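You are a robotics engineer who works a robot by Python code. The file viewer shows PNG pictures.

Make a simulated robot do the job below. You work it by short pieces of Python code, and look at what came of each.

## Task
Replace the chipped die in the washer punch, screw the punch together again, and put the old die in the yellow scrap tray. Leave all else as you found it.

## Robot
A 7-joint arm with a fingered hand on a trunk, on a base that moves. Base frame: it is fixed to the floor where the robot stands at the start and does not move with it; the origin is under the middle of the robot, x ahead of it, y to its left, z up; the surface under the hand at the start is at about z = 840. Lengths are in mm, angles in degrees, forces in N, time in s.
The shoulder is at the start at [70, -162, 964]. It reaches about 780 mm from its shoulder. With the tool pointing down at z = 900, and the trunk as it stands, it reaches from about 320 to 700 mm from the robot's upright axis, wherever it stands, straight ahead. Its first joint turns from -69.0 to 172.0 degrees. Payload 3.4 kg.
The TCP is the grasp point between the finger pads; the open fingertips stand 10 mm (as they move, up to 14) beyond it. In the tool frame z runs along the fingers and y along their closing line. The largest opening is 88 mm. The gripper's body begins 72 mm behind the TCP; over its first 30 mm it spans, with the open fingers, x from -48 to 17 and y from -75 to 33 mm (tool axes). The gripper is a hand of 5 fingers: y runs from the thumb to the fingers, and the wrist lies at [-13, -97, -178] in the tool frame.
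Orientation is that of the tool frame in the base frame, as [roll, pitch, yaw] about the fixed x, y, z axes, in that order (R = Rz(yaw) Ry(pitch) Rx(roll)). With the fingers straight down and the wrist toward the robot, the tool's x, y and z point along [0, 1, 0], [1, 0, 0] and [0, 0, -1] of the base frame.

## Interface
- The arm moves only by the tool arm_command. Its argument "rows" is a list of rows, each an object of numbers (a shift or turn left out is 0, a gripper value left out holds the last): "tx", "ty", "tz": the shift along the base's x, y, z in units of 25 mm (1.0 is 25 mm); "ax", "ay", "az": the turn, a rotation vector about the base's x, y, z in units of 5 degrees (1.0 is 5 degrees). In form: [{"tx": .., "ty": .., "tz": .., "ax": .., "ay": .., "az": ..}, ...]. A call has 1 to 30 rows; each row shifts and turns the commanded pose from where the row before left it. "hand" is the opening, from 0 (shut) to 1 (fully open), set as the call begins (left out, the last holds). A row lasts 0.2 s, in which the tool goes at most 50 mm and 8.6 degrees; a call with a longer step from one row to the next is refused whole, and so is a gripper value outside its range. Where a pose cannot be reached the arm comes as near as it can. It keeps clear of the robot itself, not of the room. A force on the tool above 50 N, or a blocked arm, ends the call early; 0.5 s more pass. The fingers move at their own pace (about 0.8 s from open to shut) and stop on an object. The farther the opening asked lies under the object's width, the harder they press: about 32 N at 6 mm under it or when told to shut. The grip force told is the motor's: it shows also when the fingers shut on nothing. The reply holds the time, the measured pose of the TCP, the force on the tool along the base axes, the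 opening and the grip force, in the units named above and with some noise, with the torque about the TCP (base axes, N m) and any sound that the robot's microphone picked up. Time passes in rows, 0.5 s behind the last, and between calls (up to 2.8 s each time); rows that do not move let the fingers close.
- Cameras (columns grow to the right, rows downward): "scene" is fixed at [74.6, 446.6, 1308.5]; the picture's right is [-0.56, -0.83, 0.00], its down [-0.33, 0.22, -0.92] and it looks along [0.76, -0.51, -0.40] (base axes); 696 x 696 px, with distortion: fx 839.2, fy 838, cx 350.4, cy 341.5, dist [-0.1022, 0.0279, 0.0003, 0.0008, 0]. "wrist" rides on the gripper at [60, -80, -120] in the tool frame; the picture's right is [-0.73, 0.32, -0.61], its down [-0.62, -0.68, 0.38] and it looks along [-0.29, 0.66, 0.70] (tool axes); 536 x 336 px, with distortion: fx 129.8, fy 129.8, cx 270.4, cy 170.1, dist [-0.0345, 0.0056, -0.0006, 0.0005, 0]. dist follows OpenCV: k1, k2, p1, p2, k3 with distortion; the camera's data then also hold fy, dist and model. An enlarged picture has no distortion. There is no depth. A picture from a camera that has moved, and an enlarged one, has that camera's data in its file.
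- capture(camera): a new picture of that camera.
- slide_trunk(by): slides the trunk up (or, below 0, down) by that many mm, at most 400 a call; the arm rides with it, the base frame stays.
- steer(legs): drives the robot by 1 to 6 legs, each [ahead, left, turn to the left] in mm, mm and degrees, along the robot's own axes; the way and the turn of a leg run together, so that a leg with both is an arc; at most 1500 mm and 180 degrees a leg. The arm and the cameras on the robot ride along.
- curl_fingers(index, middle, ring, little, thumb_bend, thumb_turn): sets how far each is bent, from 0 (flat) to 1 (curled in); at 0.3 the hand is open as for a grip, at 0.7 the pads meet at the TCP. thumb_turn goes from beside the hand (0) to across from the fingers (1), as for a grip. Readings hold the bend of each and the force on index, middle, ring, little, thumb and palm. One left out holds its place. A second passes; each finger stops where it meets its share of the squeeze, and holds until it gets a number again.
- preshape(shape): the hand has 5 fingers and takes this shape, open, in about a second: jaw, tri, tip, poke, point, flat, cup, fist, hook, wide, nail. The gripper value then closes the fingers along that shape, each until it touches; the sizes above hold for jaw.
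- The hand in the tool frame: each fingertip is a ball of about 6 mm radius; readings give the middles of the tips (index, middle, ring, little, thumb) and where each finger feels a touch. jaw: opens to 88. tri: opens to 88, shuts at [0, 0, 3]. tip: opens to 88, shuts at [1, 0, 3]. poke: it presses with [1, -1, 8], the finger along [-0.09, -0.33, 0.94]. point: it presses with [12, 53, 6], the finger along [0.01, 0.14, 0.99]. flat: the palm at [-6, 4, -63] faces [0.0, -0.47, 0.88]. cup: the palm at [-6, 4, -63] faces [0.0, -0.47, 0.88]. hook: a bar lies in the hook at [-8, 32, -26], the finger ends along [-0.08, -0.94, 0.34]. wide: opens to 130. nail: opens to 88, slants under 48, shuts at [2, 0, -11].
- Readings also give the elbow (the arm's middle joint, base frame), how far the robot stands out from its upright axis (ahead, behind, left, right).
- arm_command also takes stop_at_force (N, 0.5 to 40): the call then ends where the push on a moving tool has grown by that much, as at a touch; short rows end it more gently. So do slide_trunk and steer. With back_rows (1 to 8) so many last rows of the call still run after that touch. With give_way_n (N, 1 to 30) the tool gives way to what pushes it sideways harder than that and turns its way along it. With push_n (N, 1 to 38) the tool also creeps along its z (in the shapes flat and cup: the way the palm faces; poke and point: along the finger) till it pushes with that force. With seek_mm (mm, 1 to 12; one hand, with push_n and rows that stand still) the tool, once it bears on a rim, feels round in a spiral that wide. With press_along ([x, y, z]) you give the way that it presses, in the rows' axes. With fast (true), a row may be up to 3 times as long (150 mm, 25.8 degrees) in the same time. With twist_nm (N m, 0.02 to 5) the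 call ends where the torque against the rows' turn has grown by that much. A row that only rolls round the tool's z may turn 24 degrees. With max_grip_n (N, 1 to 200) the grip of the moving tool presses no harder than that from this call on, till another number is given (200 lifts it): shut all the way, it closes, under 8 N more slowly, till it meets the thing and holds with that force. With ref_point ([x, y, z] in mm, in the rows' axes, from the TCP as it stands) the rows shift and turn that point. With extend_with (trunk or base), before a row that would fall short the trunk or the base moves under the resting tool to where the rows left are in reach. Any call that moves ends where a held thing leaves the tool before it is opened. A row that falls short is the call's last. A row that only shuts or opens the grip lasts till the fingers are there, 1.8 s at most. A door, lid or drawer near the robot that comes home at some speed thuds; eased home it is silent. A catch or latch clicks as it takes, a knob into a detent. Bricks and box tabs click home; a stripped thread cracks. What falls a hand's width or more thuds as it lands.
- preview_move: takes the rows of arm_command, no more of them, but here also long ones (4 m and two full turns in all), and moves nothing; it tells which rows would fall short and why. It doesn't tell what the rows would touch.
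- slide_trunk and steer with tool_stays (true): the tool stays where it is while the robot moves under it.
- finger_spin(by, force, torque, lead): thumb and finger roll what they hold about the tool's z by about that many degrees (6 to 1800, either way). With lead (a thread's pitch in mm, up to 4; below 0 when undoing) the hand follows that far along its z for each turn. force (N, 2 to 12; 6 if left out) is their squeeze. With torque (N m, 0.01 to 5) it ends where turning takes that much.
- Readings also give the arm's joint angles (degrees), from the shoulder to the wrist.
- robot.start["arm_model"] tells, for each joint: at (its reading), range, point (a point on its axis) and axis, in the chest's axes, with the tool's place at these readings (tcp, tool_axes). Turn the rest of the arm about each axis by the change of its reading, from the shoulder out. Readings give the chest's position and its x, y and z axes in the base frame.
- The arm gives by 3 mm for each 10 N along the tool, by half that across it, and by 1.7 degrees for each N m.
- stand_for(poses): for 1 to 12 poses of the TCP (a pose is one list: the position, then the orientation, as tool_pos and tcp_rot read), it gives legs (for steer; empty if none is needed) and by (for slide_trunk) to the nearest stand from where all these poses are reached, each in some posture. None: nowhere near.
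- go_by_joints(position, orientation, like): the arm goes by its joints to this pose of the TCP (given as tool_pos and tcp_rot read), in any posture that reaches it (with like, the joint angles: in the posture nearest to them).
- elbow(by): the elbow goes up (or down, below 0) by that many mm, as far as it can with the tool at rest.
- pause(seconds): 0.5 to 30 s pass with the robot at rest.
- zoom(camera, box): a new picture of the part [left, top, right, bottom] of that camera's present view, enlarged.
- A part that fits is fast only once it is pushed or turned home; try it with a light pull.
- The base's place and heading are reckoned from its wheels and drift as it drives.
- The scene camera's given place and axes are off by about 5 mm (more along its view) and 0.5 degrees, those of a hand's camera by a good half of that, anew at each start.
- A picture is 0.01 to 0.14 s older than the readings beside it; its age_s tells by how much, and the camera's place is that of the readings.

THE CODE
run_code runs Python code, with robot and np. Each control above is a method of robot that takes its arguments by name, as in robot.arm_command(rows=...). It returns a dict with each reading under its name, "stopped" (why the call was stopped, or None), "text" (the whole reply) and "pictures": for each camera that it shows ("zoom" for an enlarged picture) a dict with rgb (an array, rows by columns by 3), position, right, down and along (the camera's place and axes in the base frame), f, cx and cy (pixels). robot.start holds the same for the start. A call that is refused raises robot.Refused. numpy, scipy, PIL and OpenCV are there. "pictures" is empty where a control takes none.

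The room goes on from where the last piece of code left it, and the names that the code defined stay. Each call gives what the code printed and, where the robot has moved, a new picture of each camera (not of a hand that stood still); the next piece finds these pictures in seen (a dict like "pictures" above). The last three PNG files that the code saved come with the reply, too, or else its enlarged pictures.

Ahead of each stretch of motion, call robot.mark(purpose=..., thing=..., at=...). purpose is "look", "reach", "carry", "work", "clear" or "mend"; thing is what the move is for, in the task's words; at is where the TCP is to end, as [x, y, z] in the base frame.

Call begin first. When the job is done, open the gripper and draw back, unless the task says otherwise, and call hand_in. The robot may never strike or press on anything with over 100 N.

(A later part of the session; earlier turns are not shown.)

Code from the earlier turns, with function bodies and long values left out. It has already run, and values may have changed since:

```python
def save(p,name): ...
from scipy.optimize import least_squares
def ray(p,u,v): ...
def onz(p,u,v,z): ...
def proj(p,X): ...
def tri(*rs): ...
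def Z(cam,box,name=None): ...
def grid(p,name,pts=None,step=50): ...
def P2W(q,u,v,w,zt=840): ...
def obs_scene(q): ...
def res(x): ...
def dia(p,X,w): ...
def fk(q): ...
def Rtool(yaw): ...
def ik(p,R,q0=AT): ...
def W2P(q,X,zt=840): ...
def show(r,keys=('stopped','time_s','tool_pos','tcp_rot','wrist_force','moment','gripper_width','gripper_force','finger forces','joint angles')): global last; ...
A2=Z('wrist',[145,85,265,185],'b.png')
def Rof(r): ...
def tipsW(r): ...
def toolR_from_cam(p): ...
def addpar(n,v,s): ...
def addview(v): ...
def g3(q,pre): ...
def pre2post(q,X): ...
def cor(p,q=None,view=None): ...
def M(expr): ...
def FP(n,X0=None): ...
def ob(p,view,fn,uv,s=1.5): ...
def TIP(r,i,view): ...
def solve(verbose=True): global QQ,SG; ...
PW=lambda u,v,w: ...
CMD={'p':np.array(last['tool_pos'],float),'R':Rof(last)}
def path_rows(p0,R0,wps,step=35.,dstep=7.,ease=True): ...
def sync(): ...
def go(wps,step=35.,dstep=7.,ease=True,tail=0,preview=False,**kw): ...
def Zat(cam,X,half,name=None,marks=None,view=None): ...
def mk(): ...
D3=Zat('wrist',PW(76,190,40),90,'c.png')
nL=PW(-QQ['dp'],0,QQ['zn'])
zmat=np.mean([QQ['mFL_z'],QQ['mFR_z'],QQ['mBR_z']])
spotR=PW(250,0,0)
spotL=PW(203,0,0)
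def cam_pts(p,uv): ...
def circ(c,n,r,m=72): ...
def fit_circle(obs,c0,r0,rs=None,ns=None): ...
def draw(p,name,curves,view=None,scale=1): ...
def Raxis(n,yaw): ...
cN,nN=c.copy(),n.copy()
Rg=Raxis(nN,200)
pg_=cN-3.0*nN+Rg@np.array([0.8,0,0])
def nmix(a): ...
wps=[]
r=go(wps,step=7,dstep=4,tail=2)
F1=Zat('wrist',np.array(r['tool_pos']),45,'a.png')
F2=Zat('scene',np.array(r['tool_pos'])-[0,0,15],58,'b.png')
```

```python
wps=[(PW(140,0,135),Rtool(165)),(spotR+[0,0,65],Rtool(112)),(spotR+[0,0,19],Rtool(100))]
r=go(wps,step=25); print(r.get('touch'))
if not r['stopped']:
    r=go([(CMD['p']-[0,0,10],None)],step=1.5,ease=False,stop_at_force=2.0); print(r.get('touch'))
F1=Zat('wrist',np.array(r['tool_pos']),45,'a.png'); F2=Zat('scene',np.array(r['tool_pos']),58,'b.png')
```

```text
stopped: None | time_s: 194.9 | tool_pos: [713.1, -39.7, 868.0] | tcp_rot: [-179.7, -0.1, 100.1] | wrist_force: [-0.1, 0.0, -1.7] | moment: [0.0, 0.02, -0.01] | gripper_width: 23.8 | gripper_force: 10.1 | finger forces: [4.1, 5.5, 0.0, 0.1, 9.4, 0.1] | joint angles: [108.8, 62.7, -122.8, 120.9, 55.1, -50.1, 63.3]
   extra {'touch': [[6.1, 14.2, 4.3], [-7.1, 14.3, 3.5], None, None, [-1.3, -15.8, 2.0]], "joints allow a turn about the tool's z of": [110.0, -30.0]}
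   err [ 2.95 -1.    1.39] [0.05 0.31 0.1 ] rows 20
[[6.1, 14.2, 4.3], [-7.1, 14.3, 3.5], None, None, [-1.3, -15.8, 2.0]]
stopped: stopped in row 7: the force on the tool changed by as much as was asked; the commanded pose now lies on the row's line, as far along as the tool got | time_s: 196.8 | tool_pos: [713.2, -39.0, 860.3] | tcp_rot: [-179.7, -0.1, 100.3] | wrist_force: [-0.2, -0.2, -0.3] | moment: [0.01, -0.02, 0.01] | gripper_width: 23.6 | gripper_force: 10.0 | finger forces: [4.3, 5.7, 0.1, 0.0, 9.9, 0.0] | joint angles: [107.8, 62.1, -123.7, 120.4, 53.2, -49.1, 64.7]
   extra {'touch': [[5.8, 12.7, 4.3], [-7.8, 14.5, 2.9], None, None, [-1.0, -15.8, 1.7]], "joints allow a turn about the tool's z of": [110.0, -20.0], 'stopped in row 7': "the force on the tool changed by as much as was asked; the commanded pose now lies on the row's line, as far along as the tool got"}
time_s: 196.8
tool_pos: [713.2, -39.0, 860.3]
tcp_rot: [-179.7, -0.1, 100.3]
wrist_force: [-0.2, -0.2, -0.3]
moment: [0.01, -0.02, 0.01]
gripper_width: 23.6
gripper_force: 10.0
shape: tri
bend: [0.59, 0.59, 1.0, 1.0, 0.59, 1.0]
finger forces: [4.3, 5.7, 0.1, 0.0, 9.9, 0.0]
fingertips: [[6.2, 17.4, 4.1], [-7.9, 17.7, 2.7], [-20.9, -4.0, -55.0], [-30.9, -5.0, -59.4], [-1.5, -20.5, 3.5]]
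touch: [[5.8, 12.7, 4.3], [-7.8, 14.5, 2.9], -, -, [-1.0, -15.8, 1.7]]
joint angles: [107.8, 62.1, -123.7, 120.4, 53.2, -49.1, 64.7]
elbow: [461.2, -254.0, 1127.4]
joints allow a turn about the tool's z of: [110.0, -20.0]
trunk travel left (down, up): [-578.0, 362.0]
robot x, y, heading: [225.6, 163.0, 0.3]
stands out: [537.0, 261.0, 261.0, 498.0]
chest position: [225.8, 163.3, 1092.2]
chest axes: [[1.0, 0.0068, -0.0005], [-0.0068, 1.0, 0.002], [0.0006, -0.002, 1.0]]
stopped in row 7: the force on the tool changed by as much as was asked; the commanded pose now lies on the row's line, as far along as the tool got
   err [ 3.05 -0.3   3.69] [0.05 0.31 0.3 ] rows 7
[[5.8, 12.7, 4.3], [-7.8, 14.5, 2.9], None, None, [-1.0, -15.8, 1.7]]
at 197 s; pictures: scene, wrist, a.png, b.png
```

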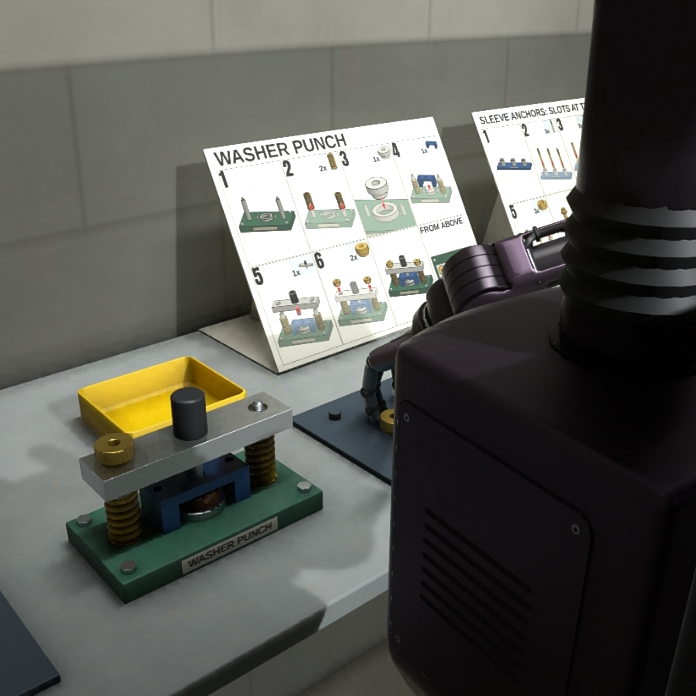

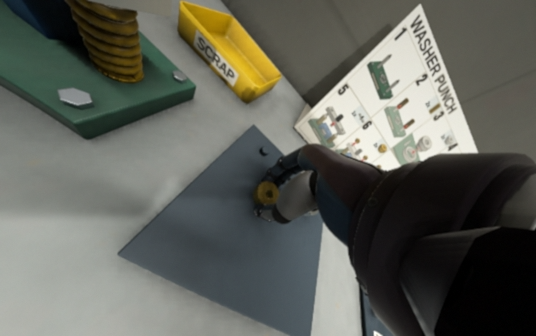

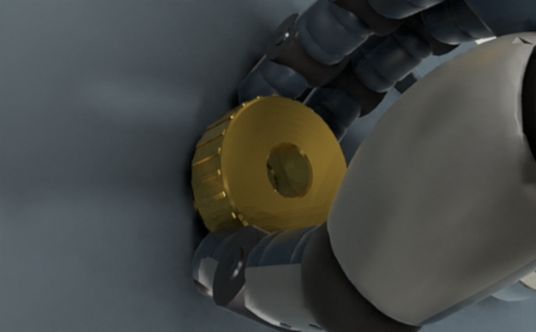

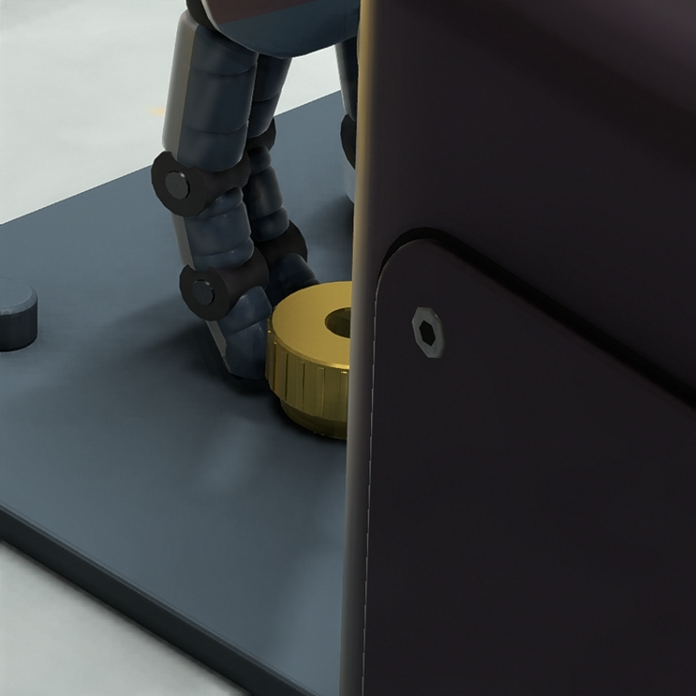

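```python
NUT_R_SET=dict(last); 
robot.mark(purpose='clear',thing='right nut',at=(CMD['p']+[0,0,40]).tolist())
r=go([(CMD['p'],None)],hand=0.55,tail=1)
robot.mark(purpose='reach',thing='left nut of the washer punch',at=(nL+[0,0,-3.5]).tolist())
p0=CMD['p'].copy()
wps=[(p0+[0,0,45],None),(PW(150,0,150),Rtool(104)),(PW(60,0,175),Rtool(106)),(PW(-40,0,172),Rtool(110)),(nL+[0,0,24],Rtool(110))]
r=go(wps,step=38,tail=1); stG=r
q=QQ
G1=Zat('wrist',nL,60,'a.png',[nL,PW(-q['Lp'],-q['Wp'],q['zp1']),PW(-q['Lp'],q['Wp'],q['zp1']),PW(-q['bu'],-q['bv'],q['bz'])]); G2=Zat('scene',nL+[0,0,12],58,'b.png',np.vstack([[nL],tipsW(r)]))
```

```text
stopped: None | time_s: 198.4 | tool_pos: [712.9, -39.4, 859.8] | tcp_rot: [-179.7, 0.0, 100.1] | wrist_force: [0.2, 0.3, -0.5] | moment: [-0.03, 0.01, 0.01] | gripper_width: 48.6 | gripper_force: 0.1 | finger forces: [0.1, 0.1, 0.1, 0.0, 0.1, 0.0] | joint angles: [107.7, 62.2, -123.7, 120.5, 53.0, -49.0, 64.7]
   extra {'mean force': [0.12, 0.01, 0.22], "joints allow a turn about the tool's z of": [110.0, -20.0]}
   err [-0.3 -0.4 -0.5] [-0.1  -0.02 -0.2 ] rows 2
stopped: None | time_s: 202.0 | tool_pos: [669.2, 281.3, 980.2] | tcp_rot: [180.0, 0.4, 109.9] | wrist_force: [0.4, 0.8, 0.2] | moment: [0.01, 0.02, -0.02] | gripper_width: 48.6 | gripper_force: 0.1 | finger forces: [0.0, 0.0, 0.0, 0.0, 0.0, 0.1] | joint angles: [118.5, 9.1, -105.7, 110.8, 74.3, -66.0, 89.1]
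   extra {"joints allow a turn about the tool's z of": [60.0, -120.0]}
   err [ 0.64  0.89 -1.2 ] [-0.38 -0.14 -0.1 ] rows 16
a.png [[268.3, 162.5], [144.1, 173.4], [235.4, 82.7], [34.8, 260.2]]
b.png [[360.6, 418.5], [155.0, 254.2], [246.1, 210.4], [446.5, -66.3], [495.5, -125.5], [486.8, 355.4]]
at 202 s; pictures: scene, wrist, a.png, b.png
```

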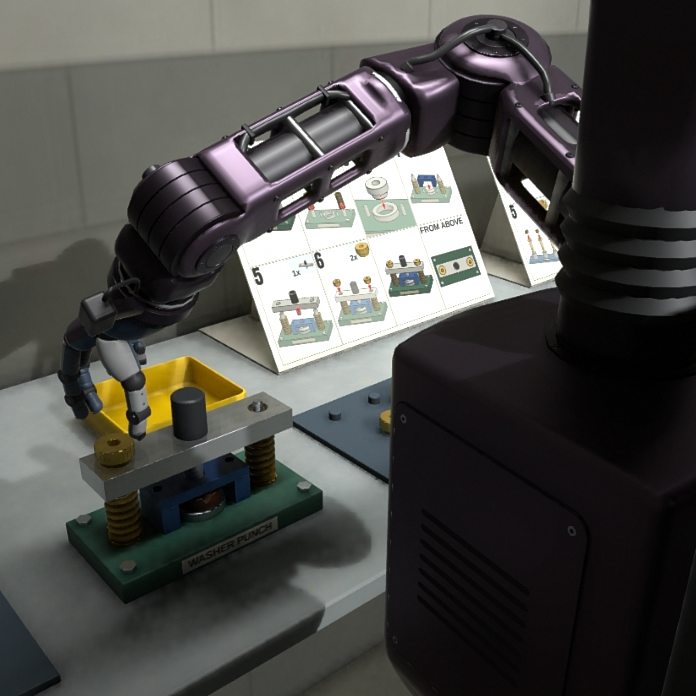

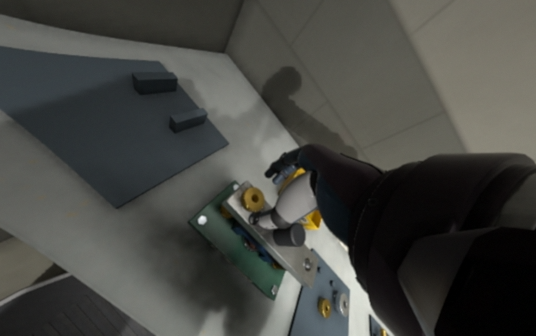

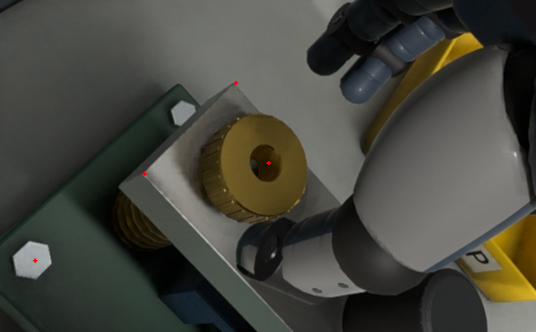

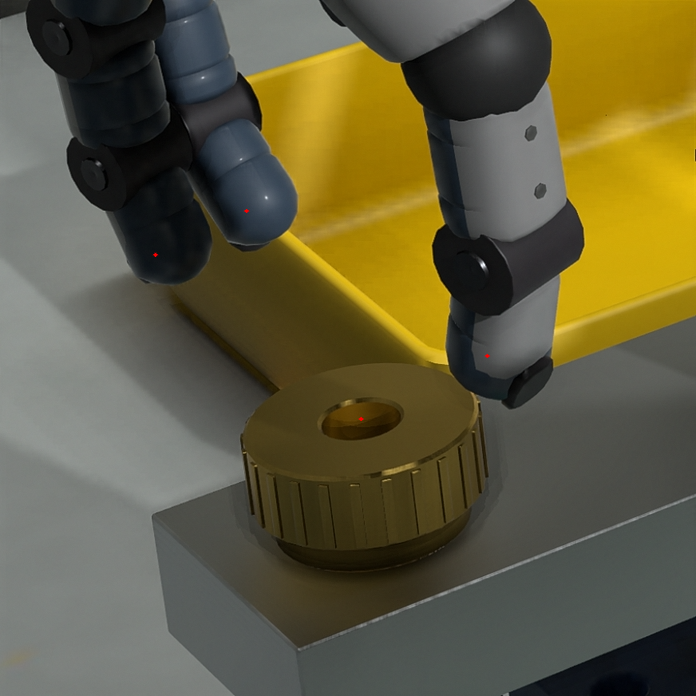

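```python
loc=onz(cor(G1),264.5,162.5,nL[2]); print(loc,nL)
tgt=(loc+nL)/2+[0,0,-4.0]
sync()
r=go([(tgt,Rtool(110))],step=12,hand=0.47,tail=1); print(r['fingertips'])
robot.mark(purpose='work',thing='left nut of the washer punch',at=(nL+[0,0,6]).tolist())
try:
    r=show(robot.finger_spin(by=-1800,force=8,lead=-1.5)); print(r['text'])
except robot.Refused as e: print('refused',e)
G2=Zat('scene',nL+[0,0,12],58,'b.png',[nL])
```

```text
[667.46 281.19 957.4 ] [668.56 280.41 957.4 ]
stopped: None | time_s: 203.2 | tool_pos: [666.2, 281.2, 953.8] | tcp_rot: [179.7, -0.2, 110.0] | wrist_force: [0.2, -0.5, 0.5] | moment: [-0.01, -0.02, 0.05] | gripper_width: 39.9 | gripper_force: 0.0 | finger forces: [0.1, 0.0, 0.0, 0.0, 0.0, 0.1] | joint angles: [116.1, 8.5, -108.2, 112.4, 69.3, -64.7, 93.3]
   extra {"joints allow a turn about the tool's z of": [60.0, -120.0]}
   err [-1.81  0.4   0.4 ] [ 0.29 -0.21 -0.  ] rows 5
[[7.5, 26.0, 3.5], [-8.1, 25.4, 3.5], [-20.7, -6.1, -45.9], [-29.5, -6.7, -51.7], [0.1, -26.9, 2.0]]
stopped: None | time_s: 275.4 | tool_pos: [668.0, 281.1, 956.9] | tcp_rot: [178.6, 0.1, -149.7] | wrist_force: [0.1, 0.3, 0.3] | moment: [0.05, -0.04, -0.03] | gripper_width: 34.3 | gripper_force: 0.0 | finger forces: [0.1, 0.0, 0.0, 0.0, 0.0, 0.0] | joint angles: [93.1, 11.8, -84.5, 78.9, 122.7, -73.3, -55.4]
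   extra {'mean force': [-0.29, 0.26, -0.04], 'fingers rolled': -640.0, 'strokes': 8}
time_s: 275.4
tool_pos: [668.0, 281.1, 956.9]
tcp_rot: [178.6, 0.1, -149.7]
wrist_force: [0.1, 0.3, 0.3]
mean force: [-0.29, 0.26, -0.04]
moment: [0.05, -0.04, -0.03]
gripper_width: 34.3
gripper_force: 0.0
shape: tri
bend: [0.55, 0.55, 0.96, 0.97, 0.54, 1.0]
finger forces: [0.1, 0.0, 0.0, 0.0, 0.0, 0.0]
fingertips: [[6.8, 22.2, 2.9], [-7.0, 23.1, 3.1], [-21.0, -5.8, -46.5], [-29.5, -6.7, -51.7], [0.2, -24.3, 1.9]]
joint angles: [93.1, 11.8, -84.5, 78.9, 122.7, -73.3, -55.4]
elbow: [606.0, -29.5, 1104.1]
trunk travel left (down, up): [-571.0, 369.0]
robot x, y, heading: [225.6, 163.0, 0.3]
stands out: [562.0, 261.0, 261.0, 261.0]
chest position: [227.4, 165.1, 1084.2]
chest axes: [[1.0, 0.0068, -0.0011], [-0.0068, 1.0, 0.0008], [0.0011, -0.0008, 1.0]]
fingers rolled: -640.0
strokes: 8
b.png [[360.6, 418.5]]
at 275 s; pictures: scene, wrist, b.png
```

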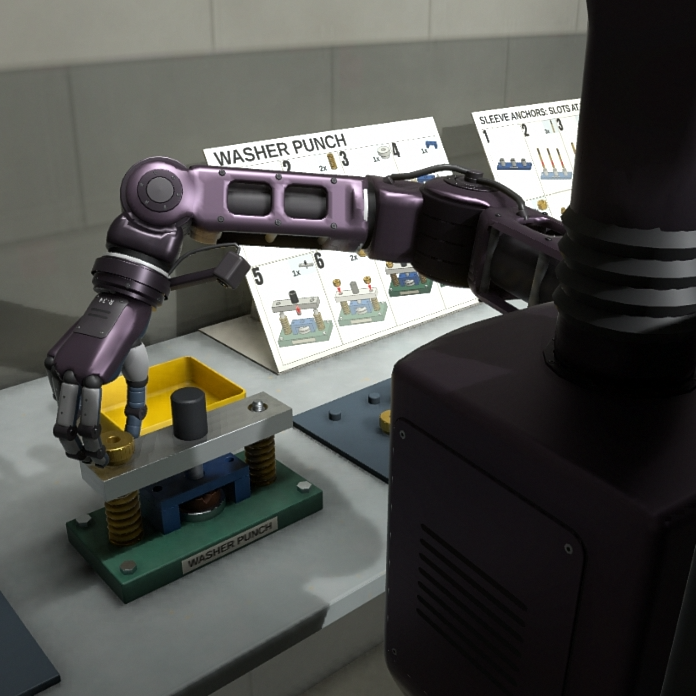

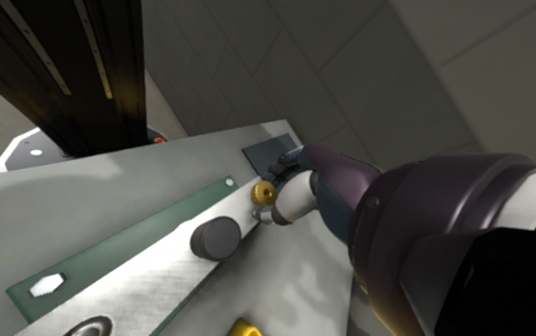

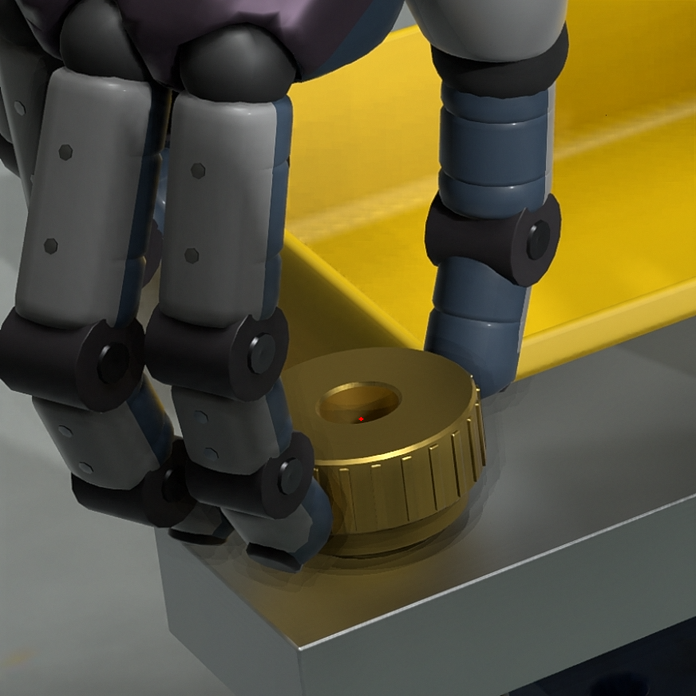

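```python
r=show(robot.finger_spin(by=-1440,force=8,lead=-1.5)); print(r['text'])
G2=Zat('scene',nL+[0,0,12],58,'b.png',[nL])
```

```text
stopped: None | time_s: 345.9 | tool_pos: [668.5, 282.6, 960.5] | tcp_rot: [178.2, -0.1, -149.4] | wrist_force: [-0.2, -0.8, -0.4] | moment: [0.0, 0.0, -0.01] | gripper_width: 35.9 | gripper_force: 0.0 | finger forces: [0.1, 0.1, 0.0, 0.0, 0.1, 0.0] | joint angles: [92.9, 11.3, -80.8, 77.8, 121.9, -76.8, -54.2]
   extra {'mean force': [-0.23, -0.01, 0.28], 'fingers rolled': -540.0, 'strokes': 7}
time_s: 345.9
tool_pos: [668.5, 282.6, 960.5]
tcp_rot: [178.2, -0.1, -149.4]
wrist_force: [-0.2, -0.8, -0.4]
mean force: [-0.23, -0.01, 0.28]
moment: [0.0, 0.0, -0.01]
gripper_width: 35.9
gripper_force: 0.0
shape: tri
bend: [0.54, 0.54, 0.95, 0.97, 0.53, 1.0]
finger forces: [0.1, 0.1, 0.0, 0.0, 0.1, 0.0]
fingertips: [[7.7, 22.8, 2.6], [-7.0, 23.1, 3.1], [-21.0, -5.8, -46.5], [-30.9, -7.4, -52.5], [0.2, -24.3, 1.9]]
joint angles: [92.9, 11.3, -80.8, 77.8, 121.9, -76.8, -54.2]
elbow: [603.3, -23.7, 1089.8]
trunk travel left (down, up): [-555.0, 385.0]
robot x, y, heading: [225.6, 163.0, 0.3]
stands out: [563.0, 261.0, 261.0, 261.0]
chest position: [226.8, 165.1, 1069.7]
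chest axes: [[1.0, 0.0068, -0.0011], [-0.0068, 1.0, 0.0008], [0.0011, -0.0008, 1.0]]
fingers rolled: -540.0
strokes: 7
b.png [[360.6, 418.5]]
at 346 s; pictures: scene, wrist, b.png
```

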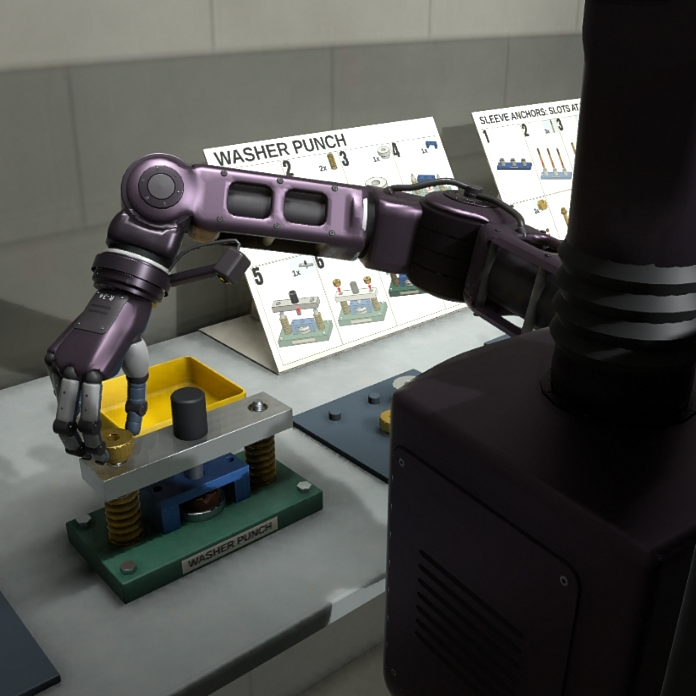

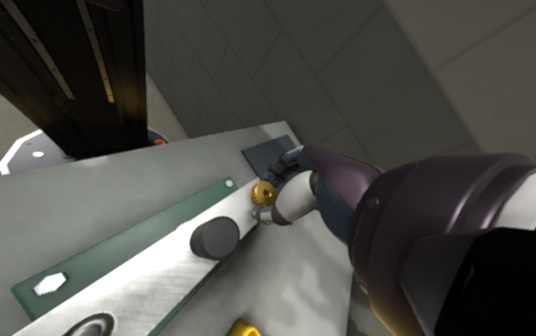

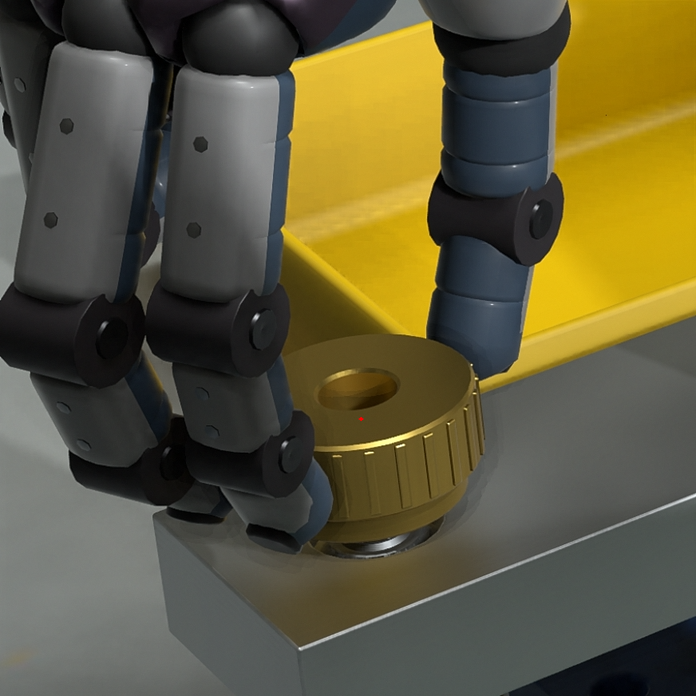

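```python
sync()
r=go([(np.array([668.2,280.7,nL[2]+4.8-4.5]),Rtool(120))],dstep=14,hand=0.47)
r=show(robot.finger_spin(by=-900,force=8,lead=-1.5)); print(r['text'])
G2=Zat('scene',nL+[0,0,12],58,'b.png',[nL])
```

```text
stopped: None | time_s: 348.2 | tool_pos: [669.0, 278.4, 959.3] | tcp_rot: [-179.9, -0.2, 120.0] | wrist_force: [0.4, 0.0, -0.3] | moment: [0.0, 0.0, 0.0] | gripper_width: 40.5 | gripper_force: 0.0 | finger forces: [0.1, 0.0, 0.0, 0.1, 0.0, 0.0] | joint angles: [117.1, 12.6, -105.2, 111.5, 74.6, -60.0, 77.9]
   extra {"joints allow a turn about the tool's z of": [70.0, -110.0]}
   err [ 0.8 -2.3  1.6] [0.12 0.19 0.  ] rows 10
stopped: it has come off its thread and is still held | time_s: 387.0 | tool_pos: [666.7, 278.8, 965.8] | tcp_rot: [179.4, -0.1, -149.6] | wrist_force: [-0.5, -0.9, -0.5] | moment: [-0.02, 0.03, 0.0] | gripper_width: 25.7 | gripper_force: 7.9 | finger forces: [4.1, 3.9, 0.0, 0.0, 7.3, 0.0] | joint angles: [96.4, 11.4, -84.6, 78.2, 124.9, -75.1, -54.5]
   extra {'touch': [[5.4, 15.2, 3.2], [-6.1, 14.7, 3.2], None, None, [-0.3, -14.5, 2.0]], 'fingers rolled': -390.0, 'strokes': 5}
time_s: 387.0
tool_pos: [666.7, 278.8, 965.8]
tcp_rot: [179.4, -0.1, -149.6]
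wrist_force: [-0.5, -0.9, -0.5]
moment: [-0.02, 0.03, 0.0]
gripper_width: 25.7
gripper_force: 7.9
shape: tri
bend: [0.59, 0.59, 1.0, 1.0, 0.58, 1.0]
finger forces: [4.1, 3.9, 0.0, 0.0, 7.3, 0.0]
fingertips: [[6.7, 17.3, 3.3], [-7.6, 17.7, 2.4], [-21.1, -5.5, -55.7], [-30.7, -3.8, -59.2], [-0.4, -19.0, 1.5]]
touch: [[5.4, 15.2, 3.2], [-6.1, 14.7, 3.2], -, -, [-0.3, -14.5, 2.0]]
joint angles: [96.4, 11.4, -84.6, 78.2, 124.9, -75.1, -54.5]
elbow: [604.3, -28.5, 1104.6]
trunk travel left (down, up): [-551.0, 389.0]
robot x, y, heading: [225.6, 163.0, 0.3]
stands out: [560.0, 261.0, 261.0, 261.0]
chest position: [226.4, 165.3, 1066.9]
chest axes: [[1.0, 0.0068, -0.0012], [-0.0068, 1.0, 0.0008], [0.0012, -0.0007, 1.0]]
fingers rolled: -390.0
strokes: 5
stopped: it has come off its thread and is still held
b.png [[360.6, 418.5]]
at 387 s; pictures: scene, wrist, b.png
```

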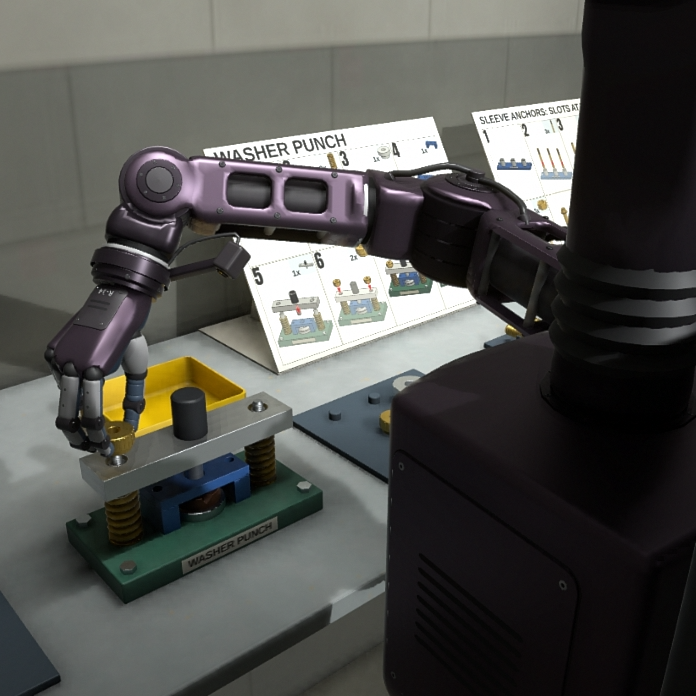

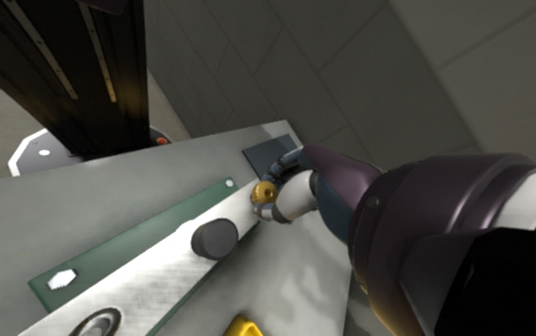

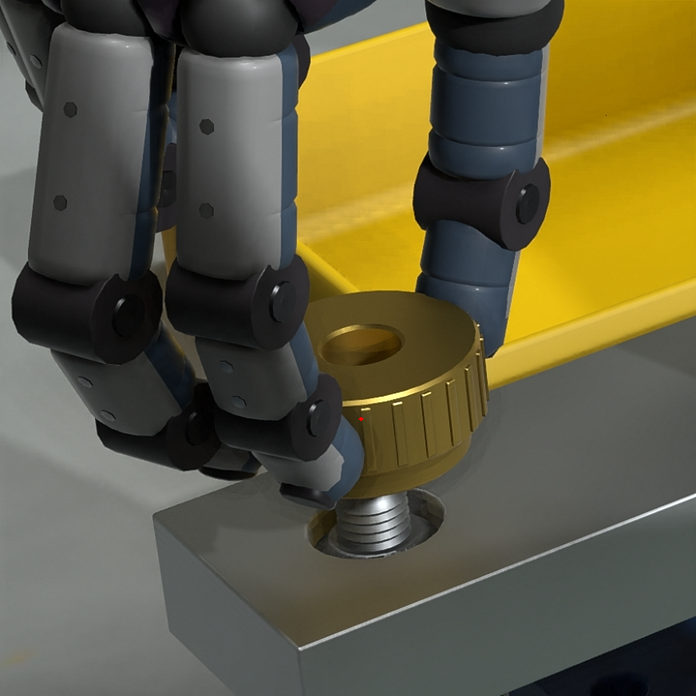

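```python
sync(); p0=CMD['p'].copy()
robot.mark(purpose='carry',thing='left nut',at=[float(spotL[0]),float(spotL[1]),float(zmat+14)])
wps=[(p0+[0,0,22],Rtool(208)),(PW(-55,0,166),Rtool(195)),(PW(40,0,168),Rtool(160)),(PW(140,0,140),Rtool(125)),(spotL+[0,0,70],Rtool(104)),(spotL+[-1,0,20],Rtool(100))]
r=go(wps,step=28,dstep=7.5,max_grip_n=10); print(r.get('touch'))
if not r['stopped']:
    r=go([(CMD['p']-[0,0,12],None)],step=1.5,ease=False,stop_at_force=2.0); print(r.get('touch'))
F1=Zat('wrist',np.array(r['tool_pos']),45,'a.png'); F2=Zat('scene',np.array(r['tool_pos']),58,'b.png')
```

```text
stopped: None | time_s: 392.0 | tool_pos: [703.5, 10.2, 868.2] | tcp_rot: [-180.0, -0.2, 100.4] | wrist_force: [0.7, -1.0, -0.8] | moment: [-0.01, 0.01, 0.0] | gripper_width: 24.6 | gripper_force: 10.2 | finger forces: [5.2, 4.8, 0.0, 0.0, 9.5, 0.1] | joint angles: [107.9, 56.5, -118.6, 125.3, 53.5, -56.7, 72.4]
   extra {'touch': [[6.1, 14.2, 3.4], [-5.8, 12.9, 3.4], None, None, [-0.3, -16.7, 2.7]], "joints allow a turn about the tool's z of": [110.0, -130.0]}
   err [0.43 2.29 0.59] [0.2  0.04 0.4 ] rows 23
[[6.1, 14.2, 3.4], [-5.8, 12.9, 3.4], None, None, [-0.3, -16.7, 2.7]]
stopped: stopped in row 6: the force on the tool changed by as much as was asked; the commanded pose now lies on the row's line, as far along as the tool got | time_s: 393.7 | tool_pos: [702.2, 8.8, 862.4] | tcp_rot: [-180.0, -0.1, 99.8] | wrist_force: [-0.7, -0.8, 0.5] | moment: [-0.01, 0.01, 0.04] | gripper_width: 24.9 | gripper_force: 10.0 | finger forces: [5.5, 4.9, 0.0, 0.1, 9.9, 0.0] | joint angles: [106.9, 56.5, -118.6, 125.2, 52.3, -56.8, 73.4]
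   extra {'touch': [[6.4, 14.0, 3.1], [-5.4, 13.8, 3.1], None, None, [0.2, -15.9, 1.6]], "joints allow a turn about the tool's z of": [110.0, -130.0], 'stopped in row 6': "the force on the tool changed by as much as was asked; the commanded pose now lies on the row's line, as far along as the tool got"}
time_s: 393.7
tool_pos: [702.2, 8.8, 862.4]
tcp_rot: [-180.0, -0.1, 99.8]
wrist_force: [-0.7, -0.8, 0.5]
moment: [-0.01, 0.01, 0.04]
gripper_width: 24.9
gripper_force: 10.0
shape: tri
bend: [0.6, 0.6, 1.0, 1.0, 0.58, 1.0]
finger forces: [5.5, 4.9, 0.0, 0.1, 9.9, 0.0]
fingertips: [[7.6, 17.4, 3.0], [-8.2, 17.3, 3.3], [-21.3, -4.2, -55.0], [-30.7, -3.8, -59.2], [0.9, -20.6, 1.9]]
touch: [[6.4, 14.0, 3.1], [-5.4, 13.8, 3.1], -, -, [0.2, -15.9, 1.6]]
joint angles: [106.9, 56.5, -118.6, 125.2, 52.3, -56.8, 73.4]
elbow: [487.8, -240.9, 1116.0]
joints allow a turn about the tool's z of: [110.0, -130.0]
trunk travel left (down, up): [-561.0, 379.0]
robot x, y, heading: [225.6, 163.0, 0.3]
stands out: [528.0, 261.0, 261.0, 477.0]
chest position: [226.5, 164.2, 1074.1]
chest axes: [[1.0, 0.0068, -0.0007], [-0.0068, 1.0, 0.0018], [0.0007, -0.0018, 1.0]]
stopped in row 6: the force on the tool changed by as much as was asked; the commanded pose now lies on the row's line, as far along as the tool got
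   err [-0.87  0.89  6.79] [ 0.1   0.02 -0.2 ] rows 8
[[6.4, 14.0, 3.1], [-5.4, 13.8, 3.1], None, None, [0.2, -15.9, 1.6]]
at 394 s; pictures: scene, wrist, a.png, b.png
```

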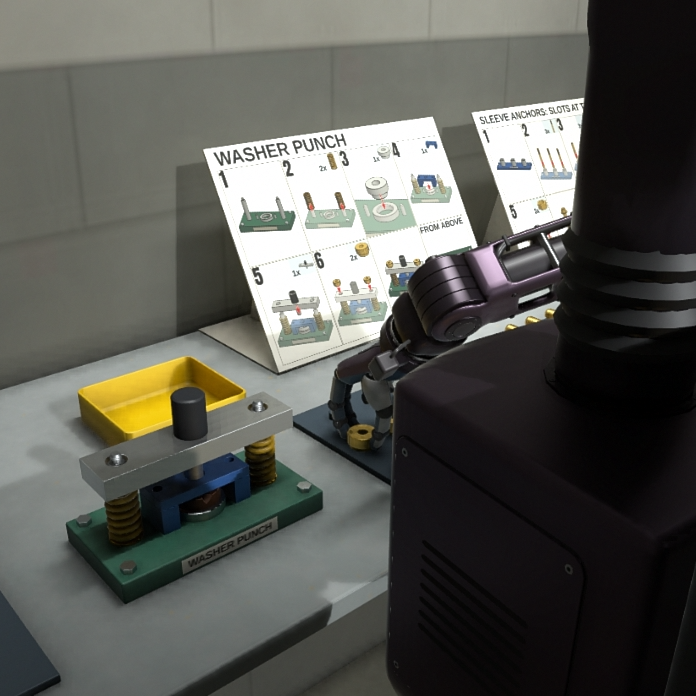

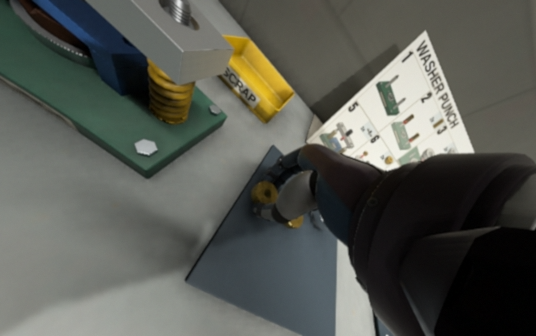

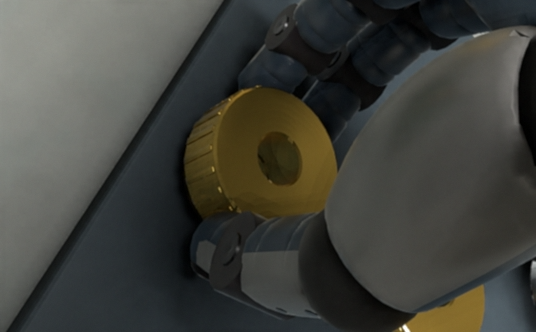

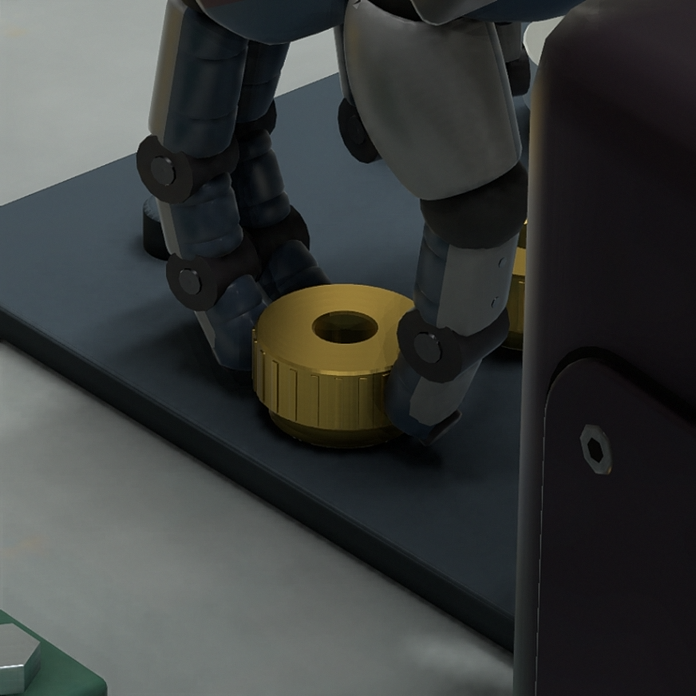

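```python
NUT_L_SET=dict(last)
robot.mark(purpose='clear',thing='left nut',at=(CMD['p']+[0,0,40]).tolist())
r=go([(CMD['p'],None)],hand=0.55,tail=1)
YAW=90+QQ['th']; RT=Rtool(YAW)
kT=PW(0,0,QQ['zk'])
robot.mark(purpose='reach',thing='top plate of the washer punch',at=(kT-[0,0,15]).tolist())
p0=CMD['p'].copy()
r=go([(p0+[0,0,50],None),(PW(130,0,150),RT),(PW(40,0,166),RT),(kT+[0,0,20],RT)],step=35,tail=1); stH=r
H1=Zat('wrist',kT,60,'a.png',[kT]); H2=Zat('wrist',PW(76,190,40),45,'b.png'); H3=Z('scene',[70,320,260,510],'c.png')
```

```text
stopped: None | time_s: 395.2 | tool_pos: [702.5, 9.3, 861.9] | tcp_rot: [-180.0, -0.1, 99.8] | wrist_force: [-0.2, 0.0, -0.1] | moment: [-0.01, -0.03, 0.02] | gripper_width: 48.6 | gripper_force: 0.0 | finger forces: [0.0, 0.1, 0.0, 0.0, 0.1, 0.0] | joint angles: [106.8, 56.4, -118.6, 125.1, 52.2, -56.8, 73.5]
   extra {'mean force': [0.06, -0.28, 0.1], "joints allow a turn about the tool's z of": [110.0, -130.0]}
   err [ 0.3  0.5 -0.5] [0. 0. 0.] rows 2
stopped: None | time_s: 398.0 | tool_pos: [679.9, 209.8, 995.5] | tcp_rot: [-179.8, 0.0, 97.7] | wrist_force: [1.4, 0.5, 0.3] | moment: [0.03, 0.0, -0.02] | gripper_width: 48.9 | gripper_force: 0.0 | finger forces: [0.0, 0.0, 0.0, 0.1, 0.0, 0.0] | joint angles: [125.5, 18.2, -109.8, 116.3, 78.9, -68.2, 94.3]
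   extra {"joints allow a turn about the tool's z of": [70.0, -130.0]}
   err [ 2.06  0.59 -1.41] [-0.03  0.2   0.27] rows 13
a.png [[269.7, 163.3]]
at 398 s; pictures: scene, wrist, a.png, b.png, c.png
```

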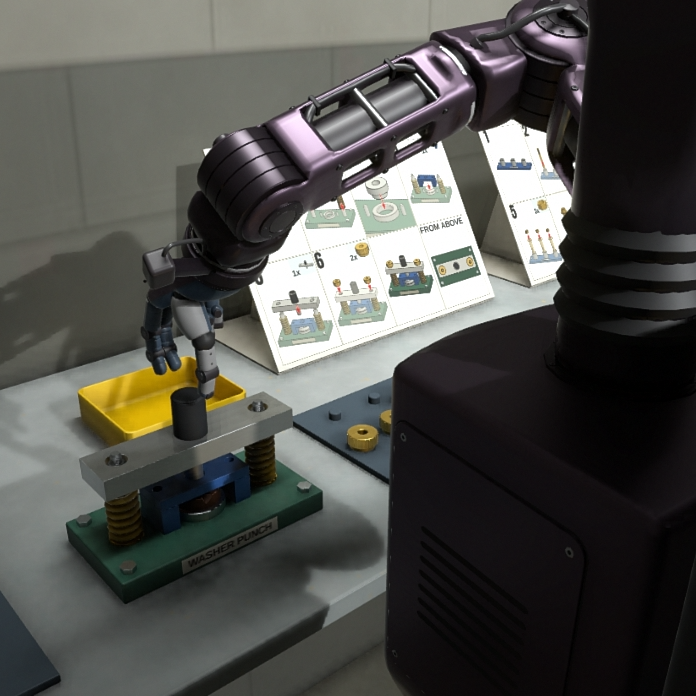

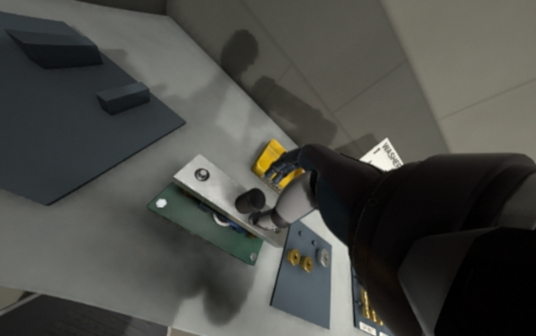

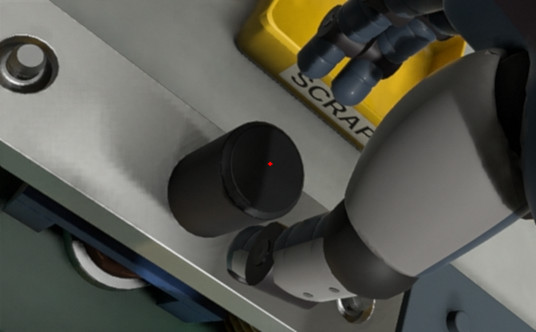

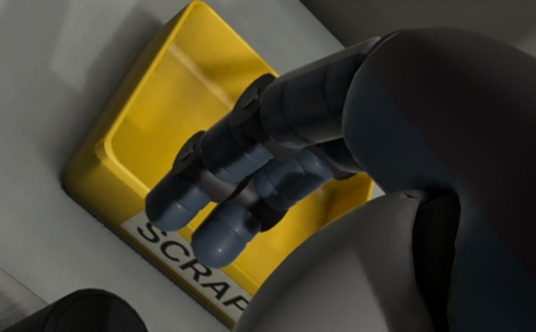

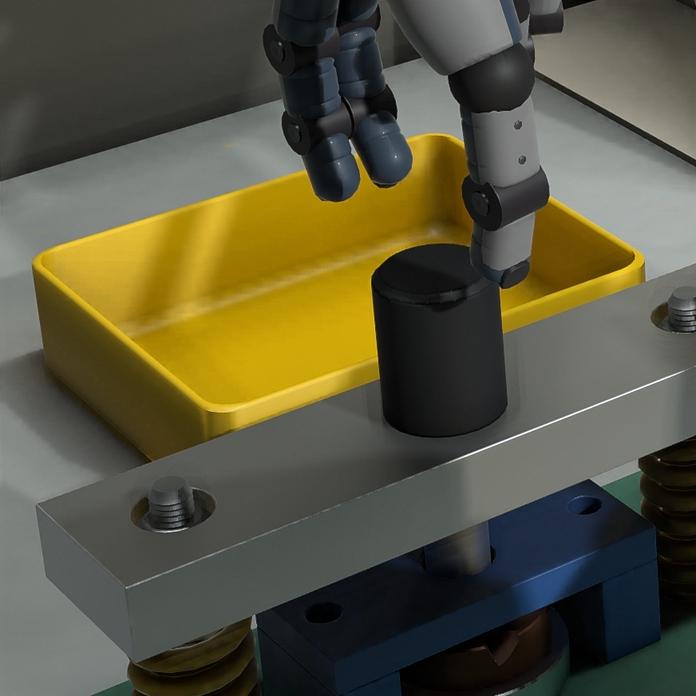

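```python
def rect(x,z=None,m=40):
    cx,cy,th,a,b,h=x[:6]; t=np.radians(th); U=np.array([np.sin(t),-np.cos(t),0]); V=np.array([np.cos(t),np.sin(t),0]); c=np.array([cx,cy,h if z is None else z])
    s=np.linspace(-1,1,m)[:,None]
    return {'L':c-a*U+s*b*V,'R':c+a*U+s*b*V,'F':c-b*V+s*a*U,'B':c+b*V+s*a*U}
def linres(p,E,uv):
    a,b=proj(p,E[[0,-1]]); t=(b-a)/np.linalg.norm(b-a); d=np.array(uv)-a; return d[0]*t[1]-d[1]*t[0]
tob=[(cor(H3),{'L':[(70,297),(150,364)],'B':[(100,235),(250,187)],'R':[(560,208),(620,247)],'F':[(260,404),(350,374),(560,297)]}),
     (cor(A2,view='vA'),{'L':[(150,115),(210,74)],'B':[(300,88),(380,149)],'R':[(397,208),(369,255)],'F':[(160,175),(250,234),(310,271)]}),
     (cor(D3,view='vD'),{'F':[(200,155),(225,105)],'L':[(290,90),(325,135)],'B':[(335,230),(322,290)]})]
def f(x):
    E=rect(x); return [linres(p,E[k],uv) for p,d in tob for k in d for uv in d[k]]
r=least_squares(f,[880,160,7,74,65,882]); TR=r.x; print(TR,r.fun.round(1)); print(W2P(QQ,[TR[0],TR[1],TR[5]],QQ['zt']))
draw(H3,'a.png',rect(TR).values()); draw(A2,'b.png',rect(TR).values(),view='vA',scale=2); draw(H2,'c.png',rect(TR).values(),scale=2)
```

```text
[879.8  161.09   6.73  73.23  64.57 878.84] [ 0.7  0.3 -0.1  1.9 -0.4  0.7  0.7 -1.1  1.5  0.   0.8 -1.6 -0.5 -0.5 -0.1 -0.3 -3.5 -3.7  3.9  2.4 -4.1 -0.1 -0.4 -0.4]
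[ 73.81 194.05  36.96]
at 398 s; pictures: a.png, b.png, c.png
```

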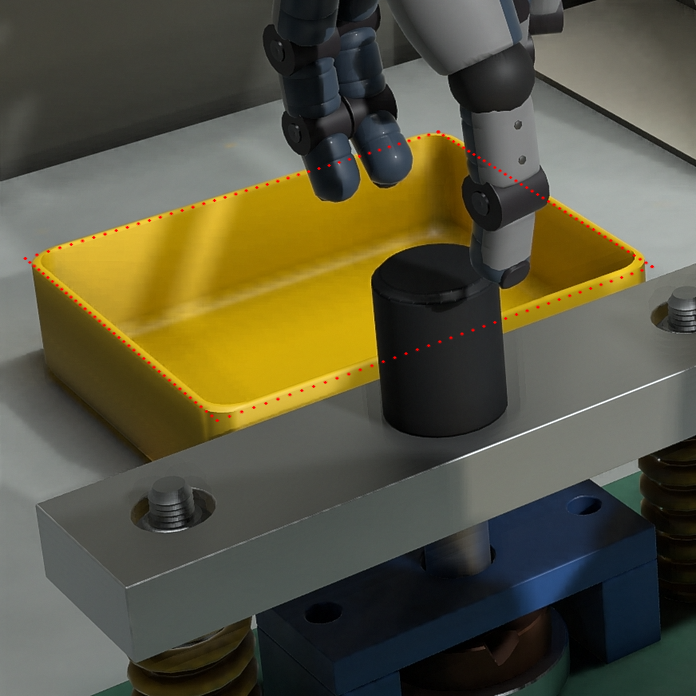

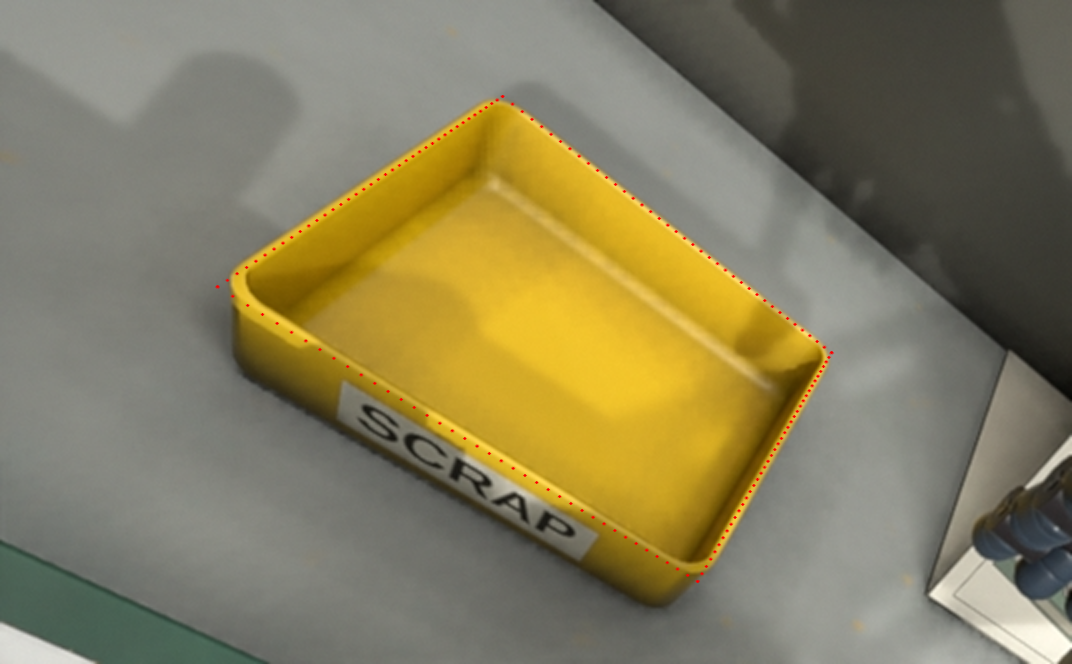

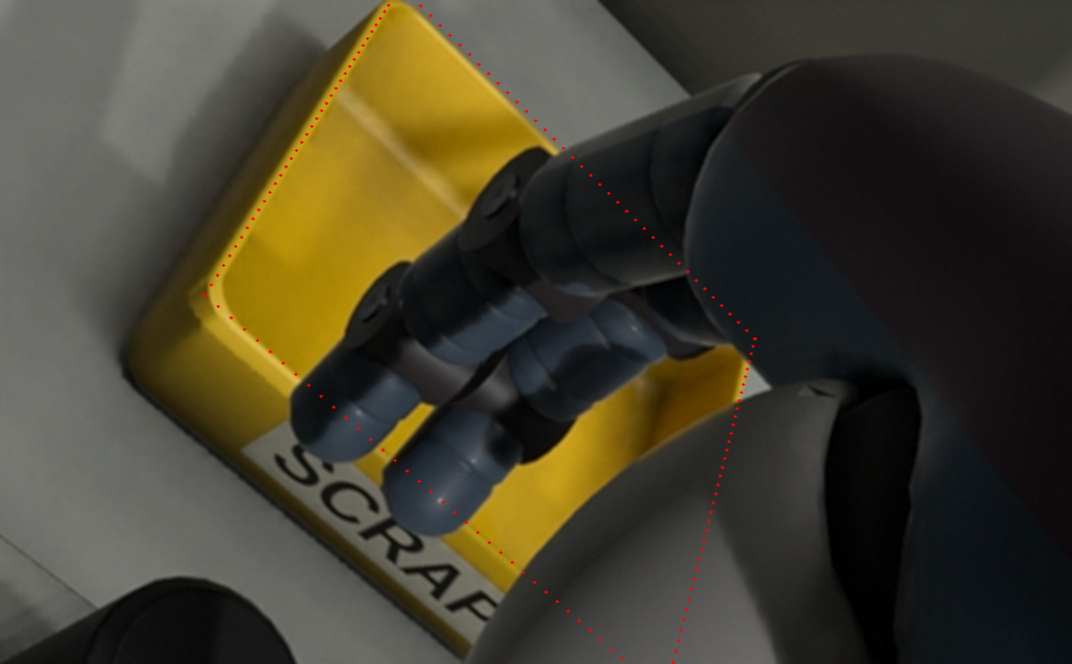

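```python
loc=onz(cor(H1),267,167,kT[2]); print(loc,kT)
gK=(loc+kT)/2-[0,0,15]
CMD['p']=(CMD['p']+2*np.array(last['tool_pos']))/3
r=go([(gK,RT)],step=14,hand=0.5)
r=go([(CMD['p']+0.6*(gK-np.array(r['tool_pos'])),None)],hand=0,max_grip_n=22,tail=5); print(r['fingertips'],r.get('touch'))
PL_GRIP=dict(r)
F1=Zat('wrist',np.array(r['tool_pos']),60,'a.png'); F2=Zat('scene',np.array(r['tool_pos']),58,'b.png')
```

```text
[676.3  209.26 976.91] [677.84 209.21 976.91]
stopped: None | time_s: 399.3 | tool_pos: [677.5, 208.7, 962.1] | tcp_rot: [-179.8, 0.0, 97.8] | wrist_force: [-0.5, 0.1, 0.3] | moment: [-0.03, 0.02, 0.03] | gripper_width: 42.8 | gripper_force: 0.0 | finger forces: [0.0, 0.0, 0.0, 0.1, 0.0, 0.0] | joint angles: [122.5, 17.1, -113.1, 118.7, 72.9, -66.6, 99.6]
   extra {"joints allow a turn about the tool's z of": [80.0, -130.0]}
   err [ 0.43 -0.53  0.19] [-0.03  0.2   0.37] rows 5
stopped: None | time_s: 401.6 | tool_pos: [677.0, 208.7, 961.8] | tcp_rot: [-179.9, 0.0, 97.8] | wrist_force: [0.9, -0.5, 0.4] | moment: [-0.03, 0.01, 0.05] | gripper_width: 20.2 | gripper_force: 16.2 | finger forces: [8.1, 8.1, 0.0, 0.0, 14.3, 0.0] | joint angles: [122.5, 17.1, -113.1, 118.8, 72.8, -66.7, 99.8]
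   extra {'mean force': [0.32, -0.85, -0.07], 'touch': [[7.3, 14.5, 3.2], [-5.8, 12.9, 4.5], None, None, [1.7, -14.9, 2.7]], "joints allow a turn about the tool's z of": [80.0, -130.0]}
   err [ 0.19 -0.85 -0.  ] [-0.01  0.1   0.37] rows 6
[[7.2, 17.3, 2.8], [-7.6, 15.5, 2.9], [-21.3, -4.9, -54.4], [-31.0, -6.0, -57.7], [0.5, -19.0, 3.2]] [[7.3, 14.5, 3.2], [-5.8, 12.9, 4.5], None, None, [1.7, -14.9, 2.7]]
at 402 s; pictures: scene, wrist, a.png, b.png
```

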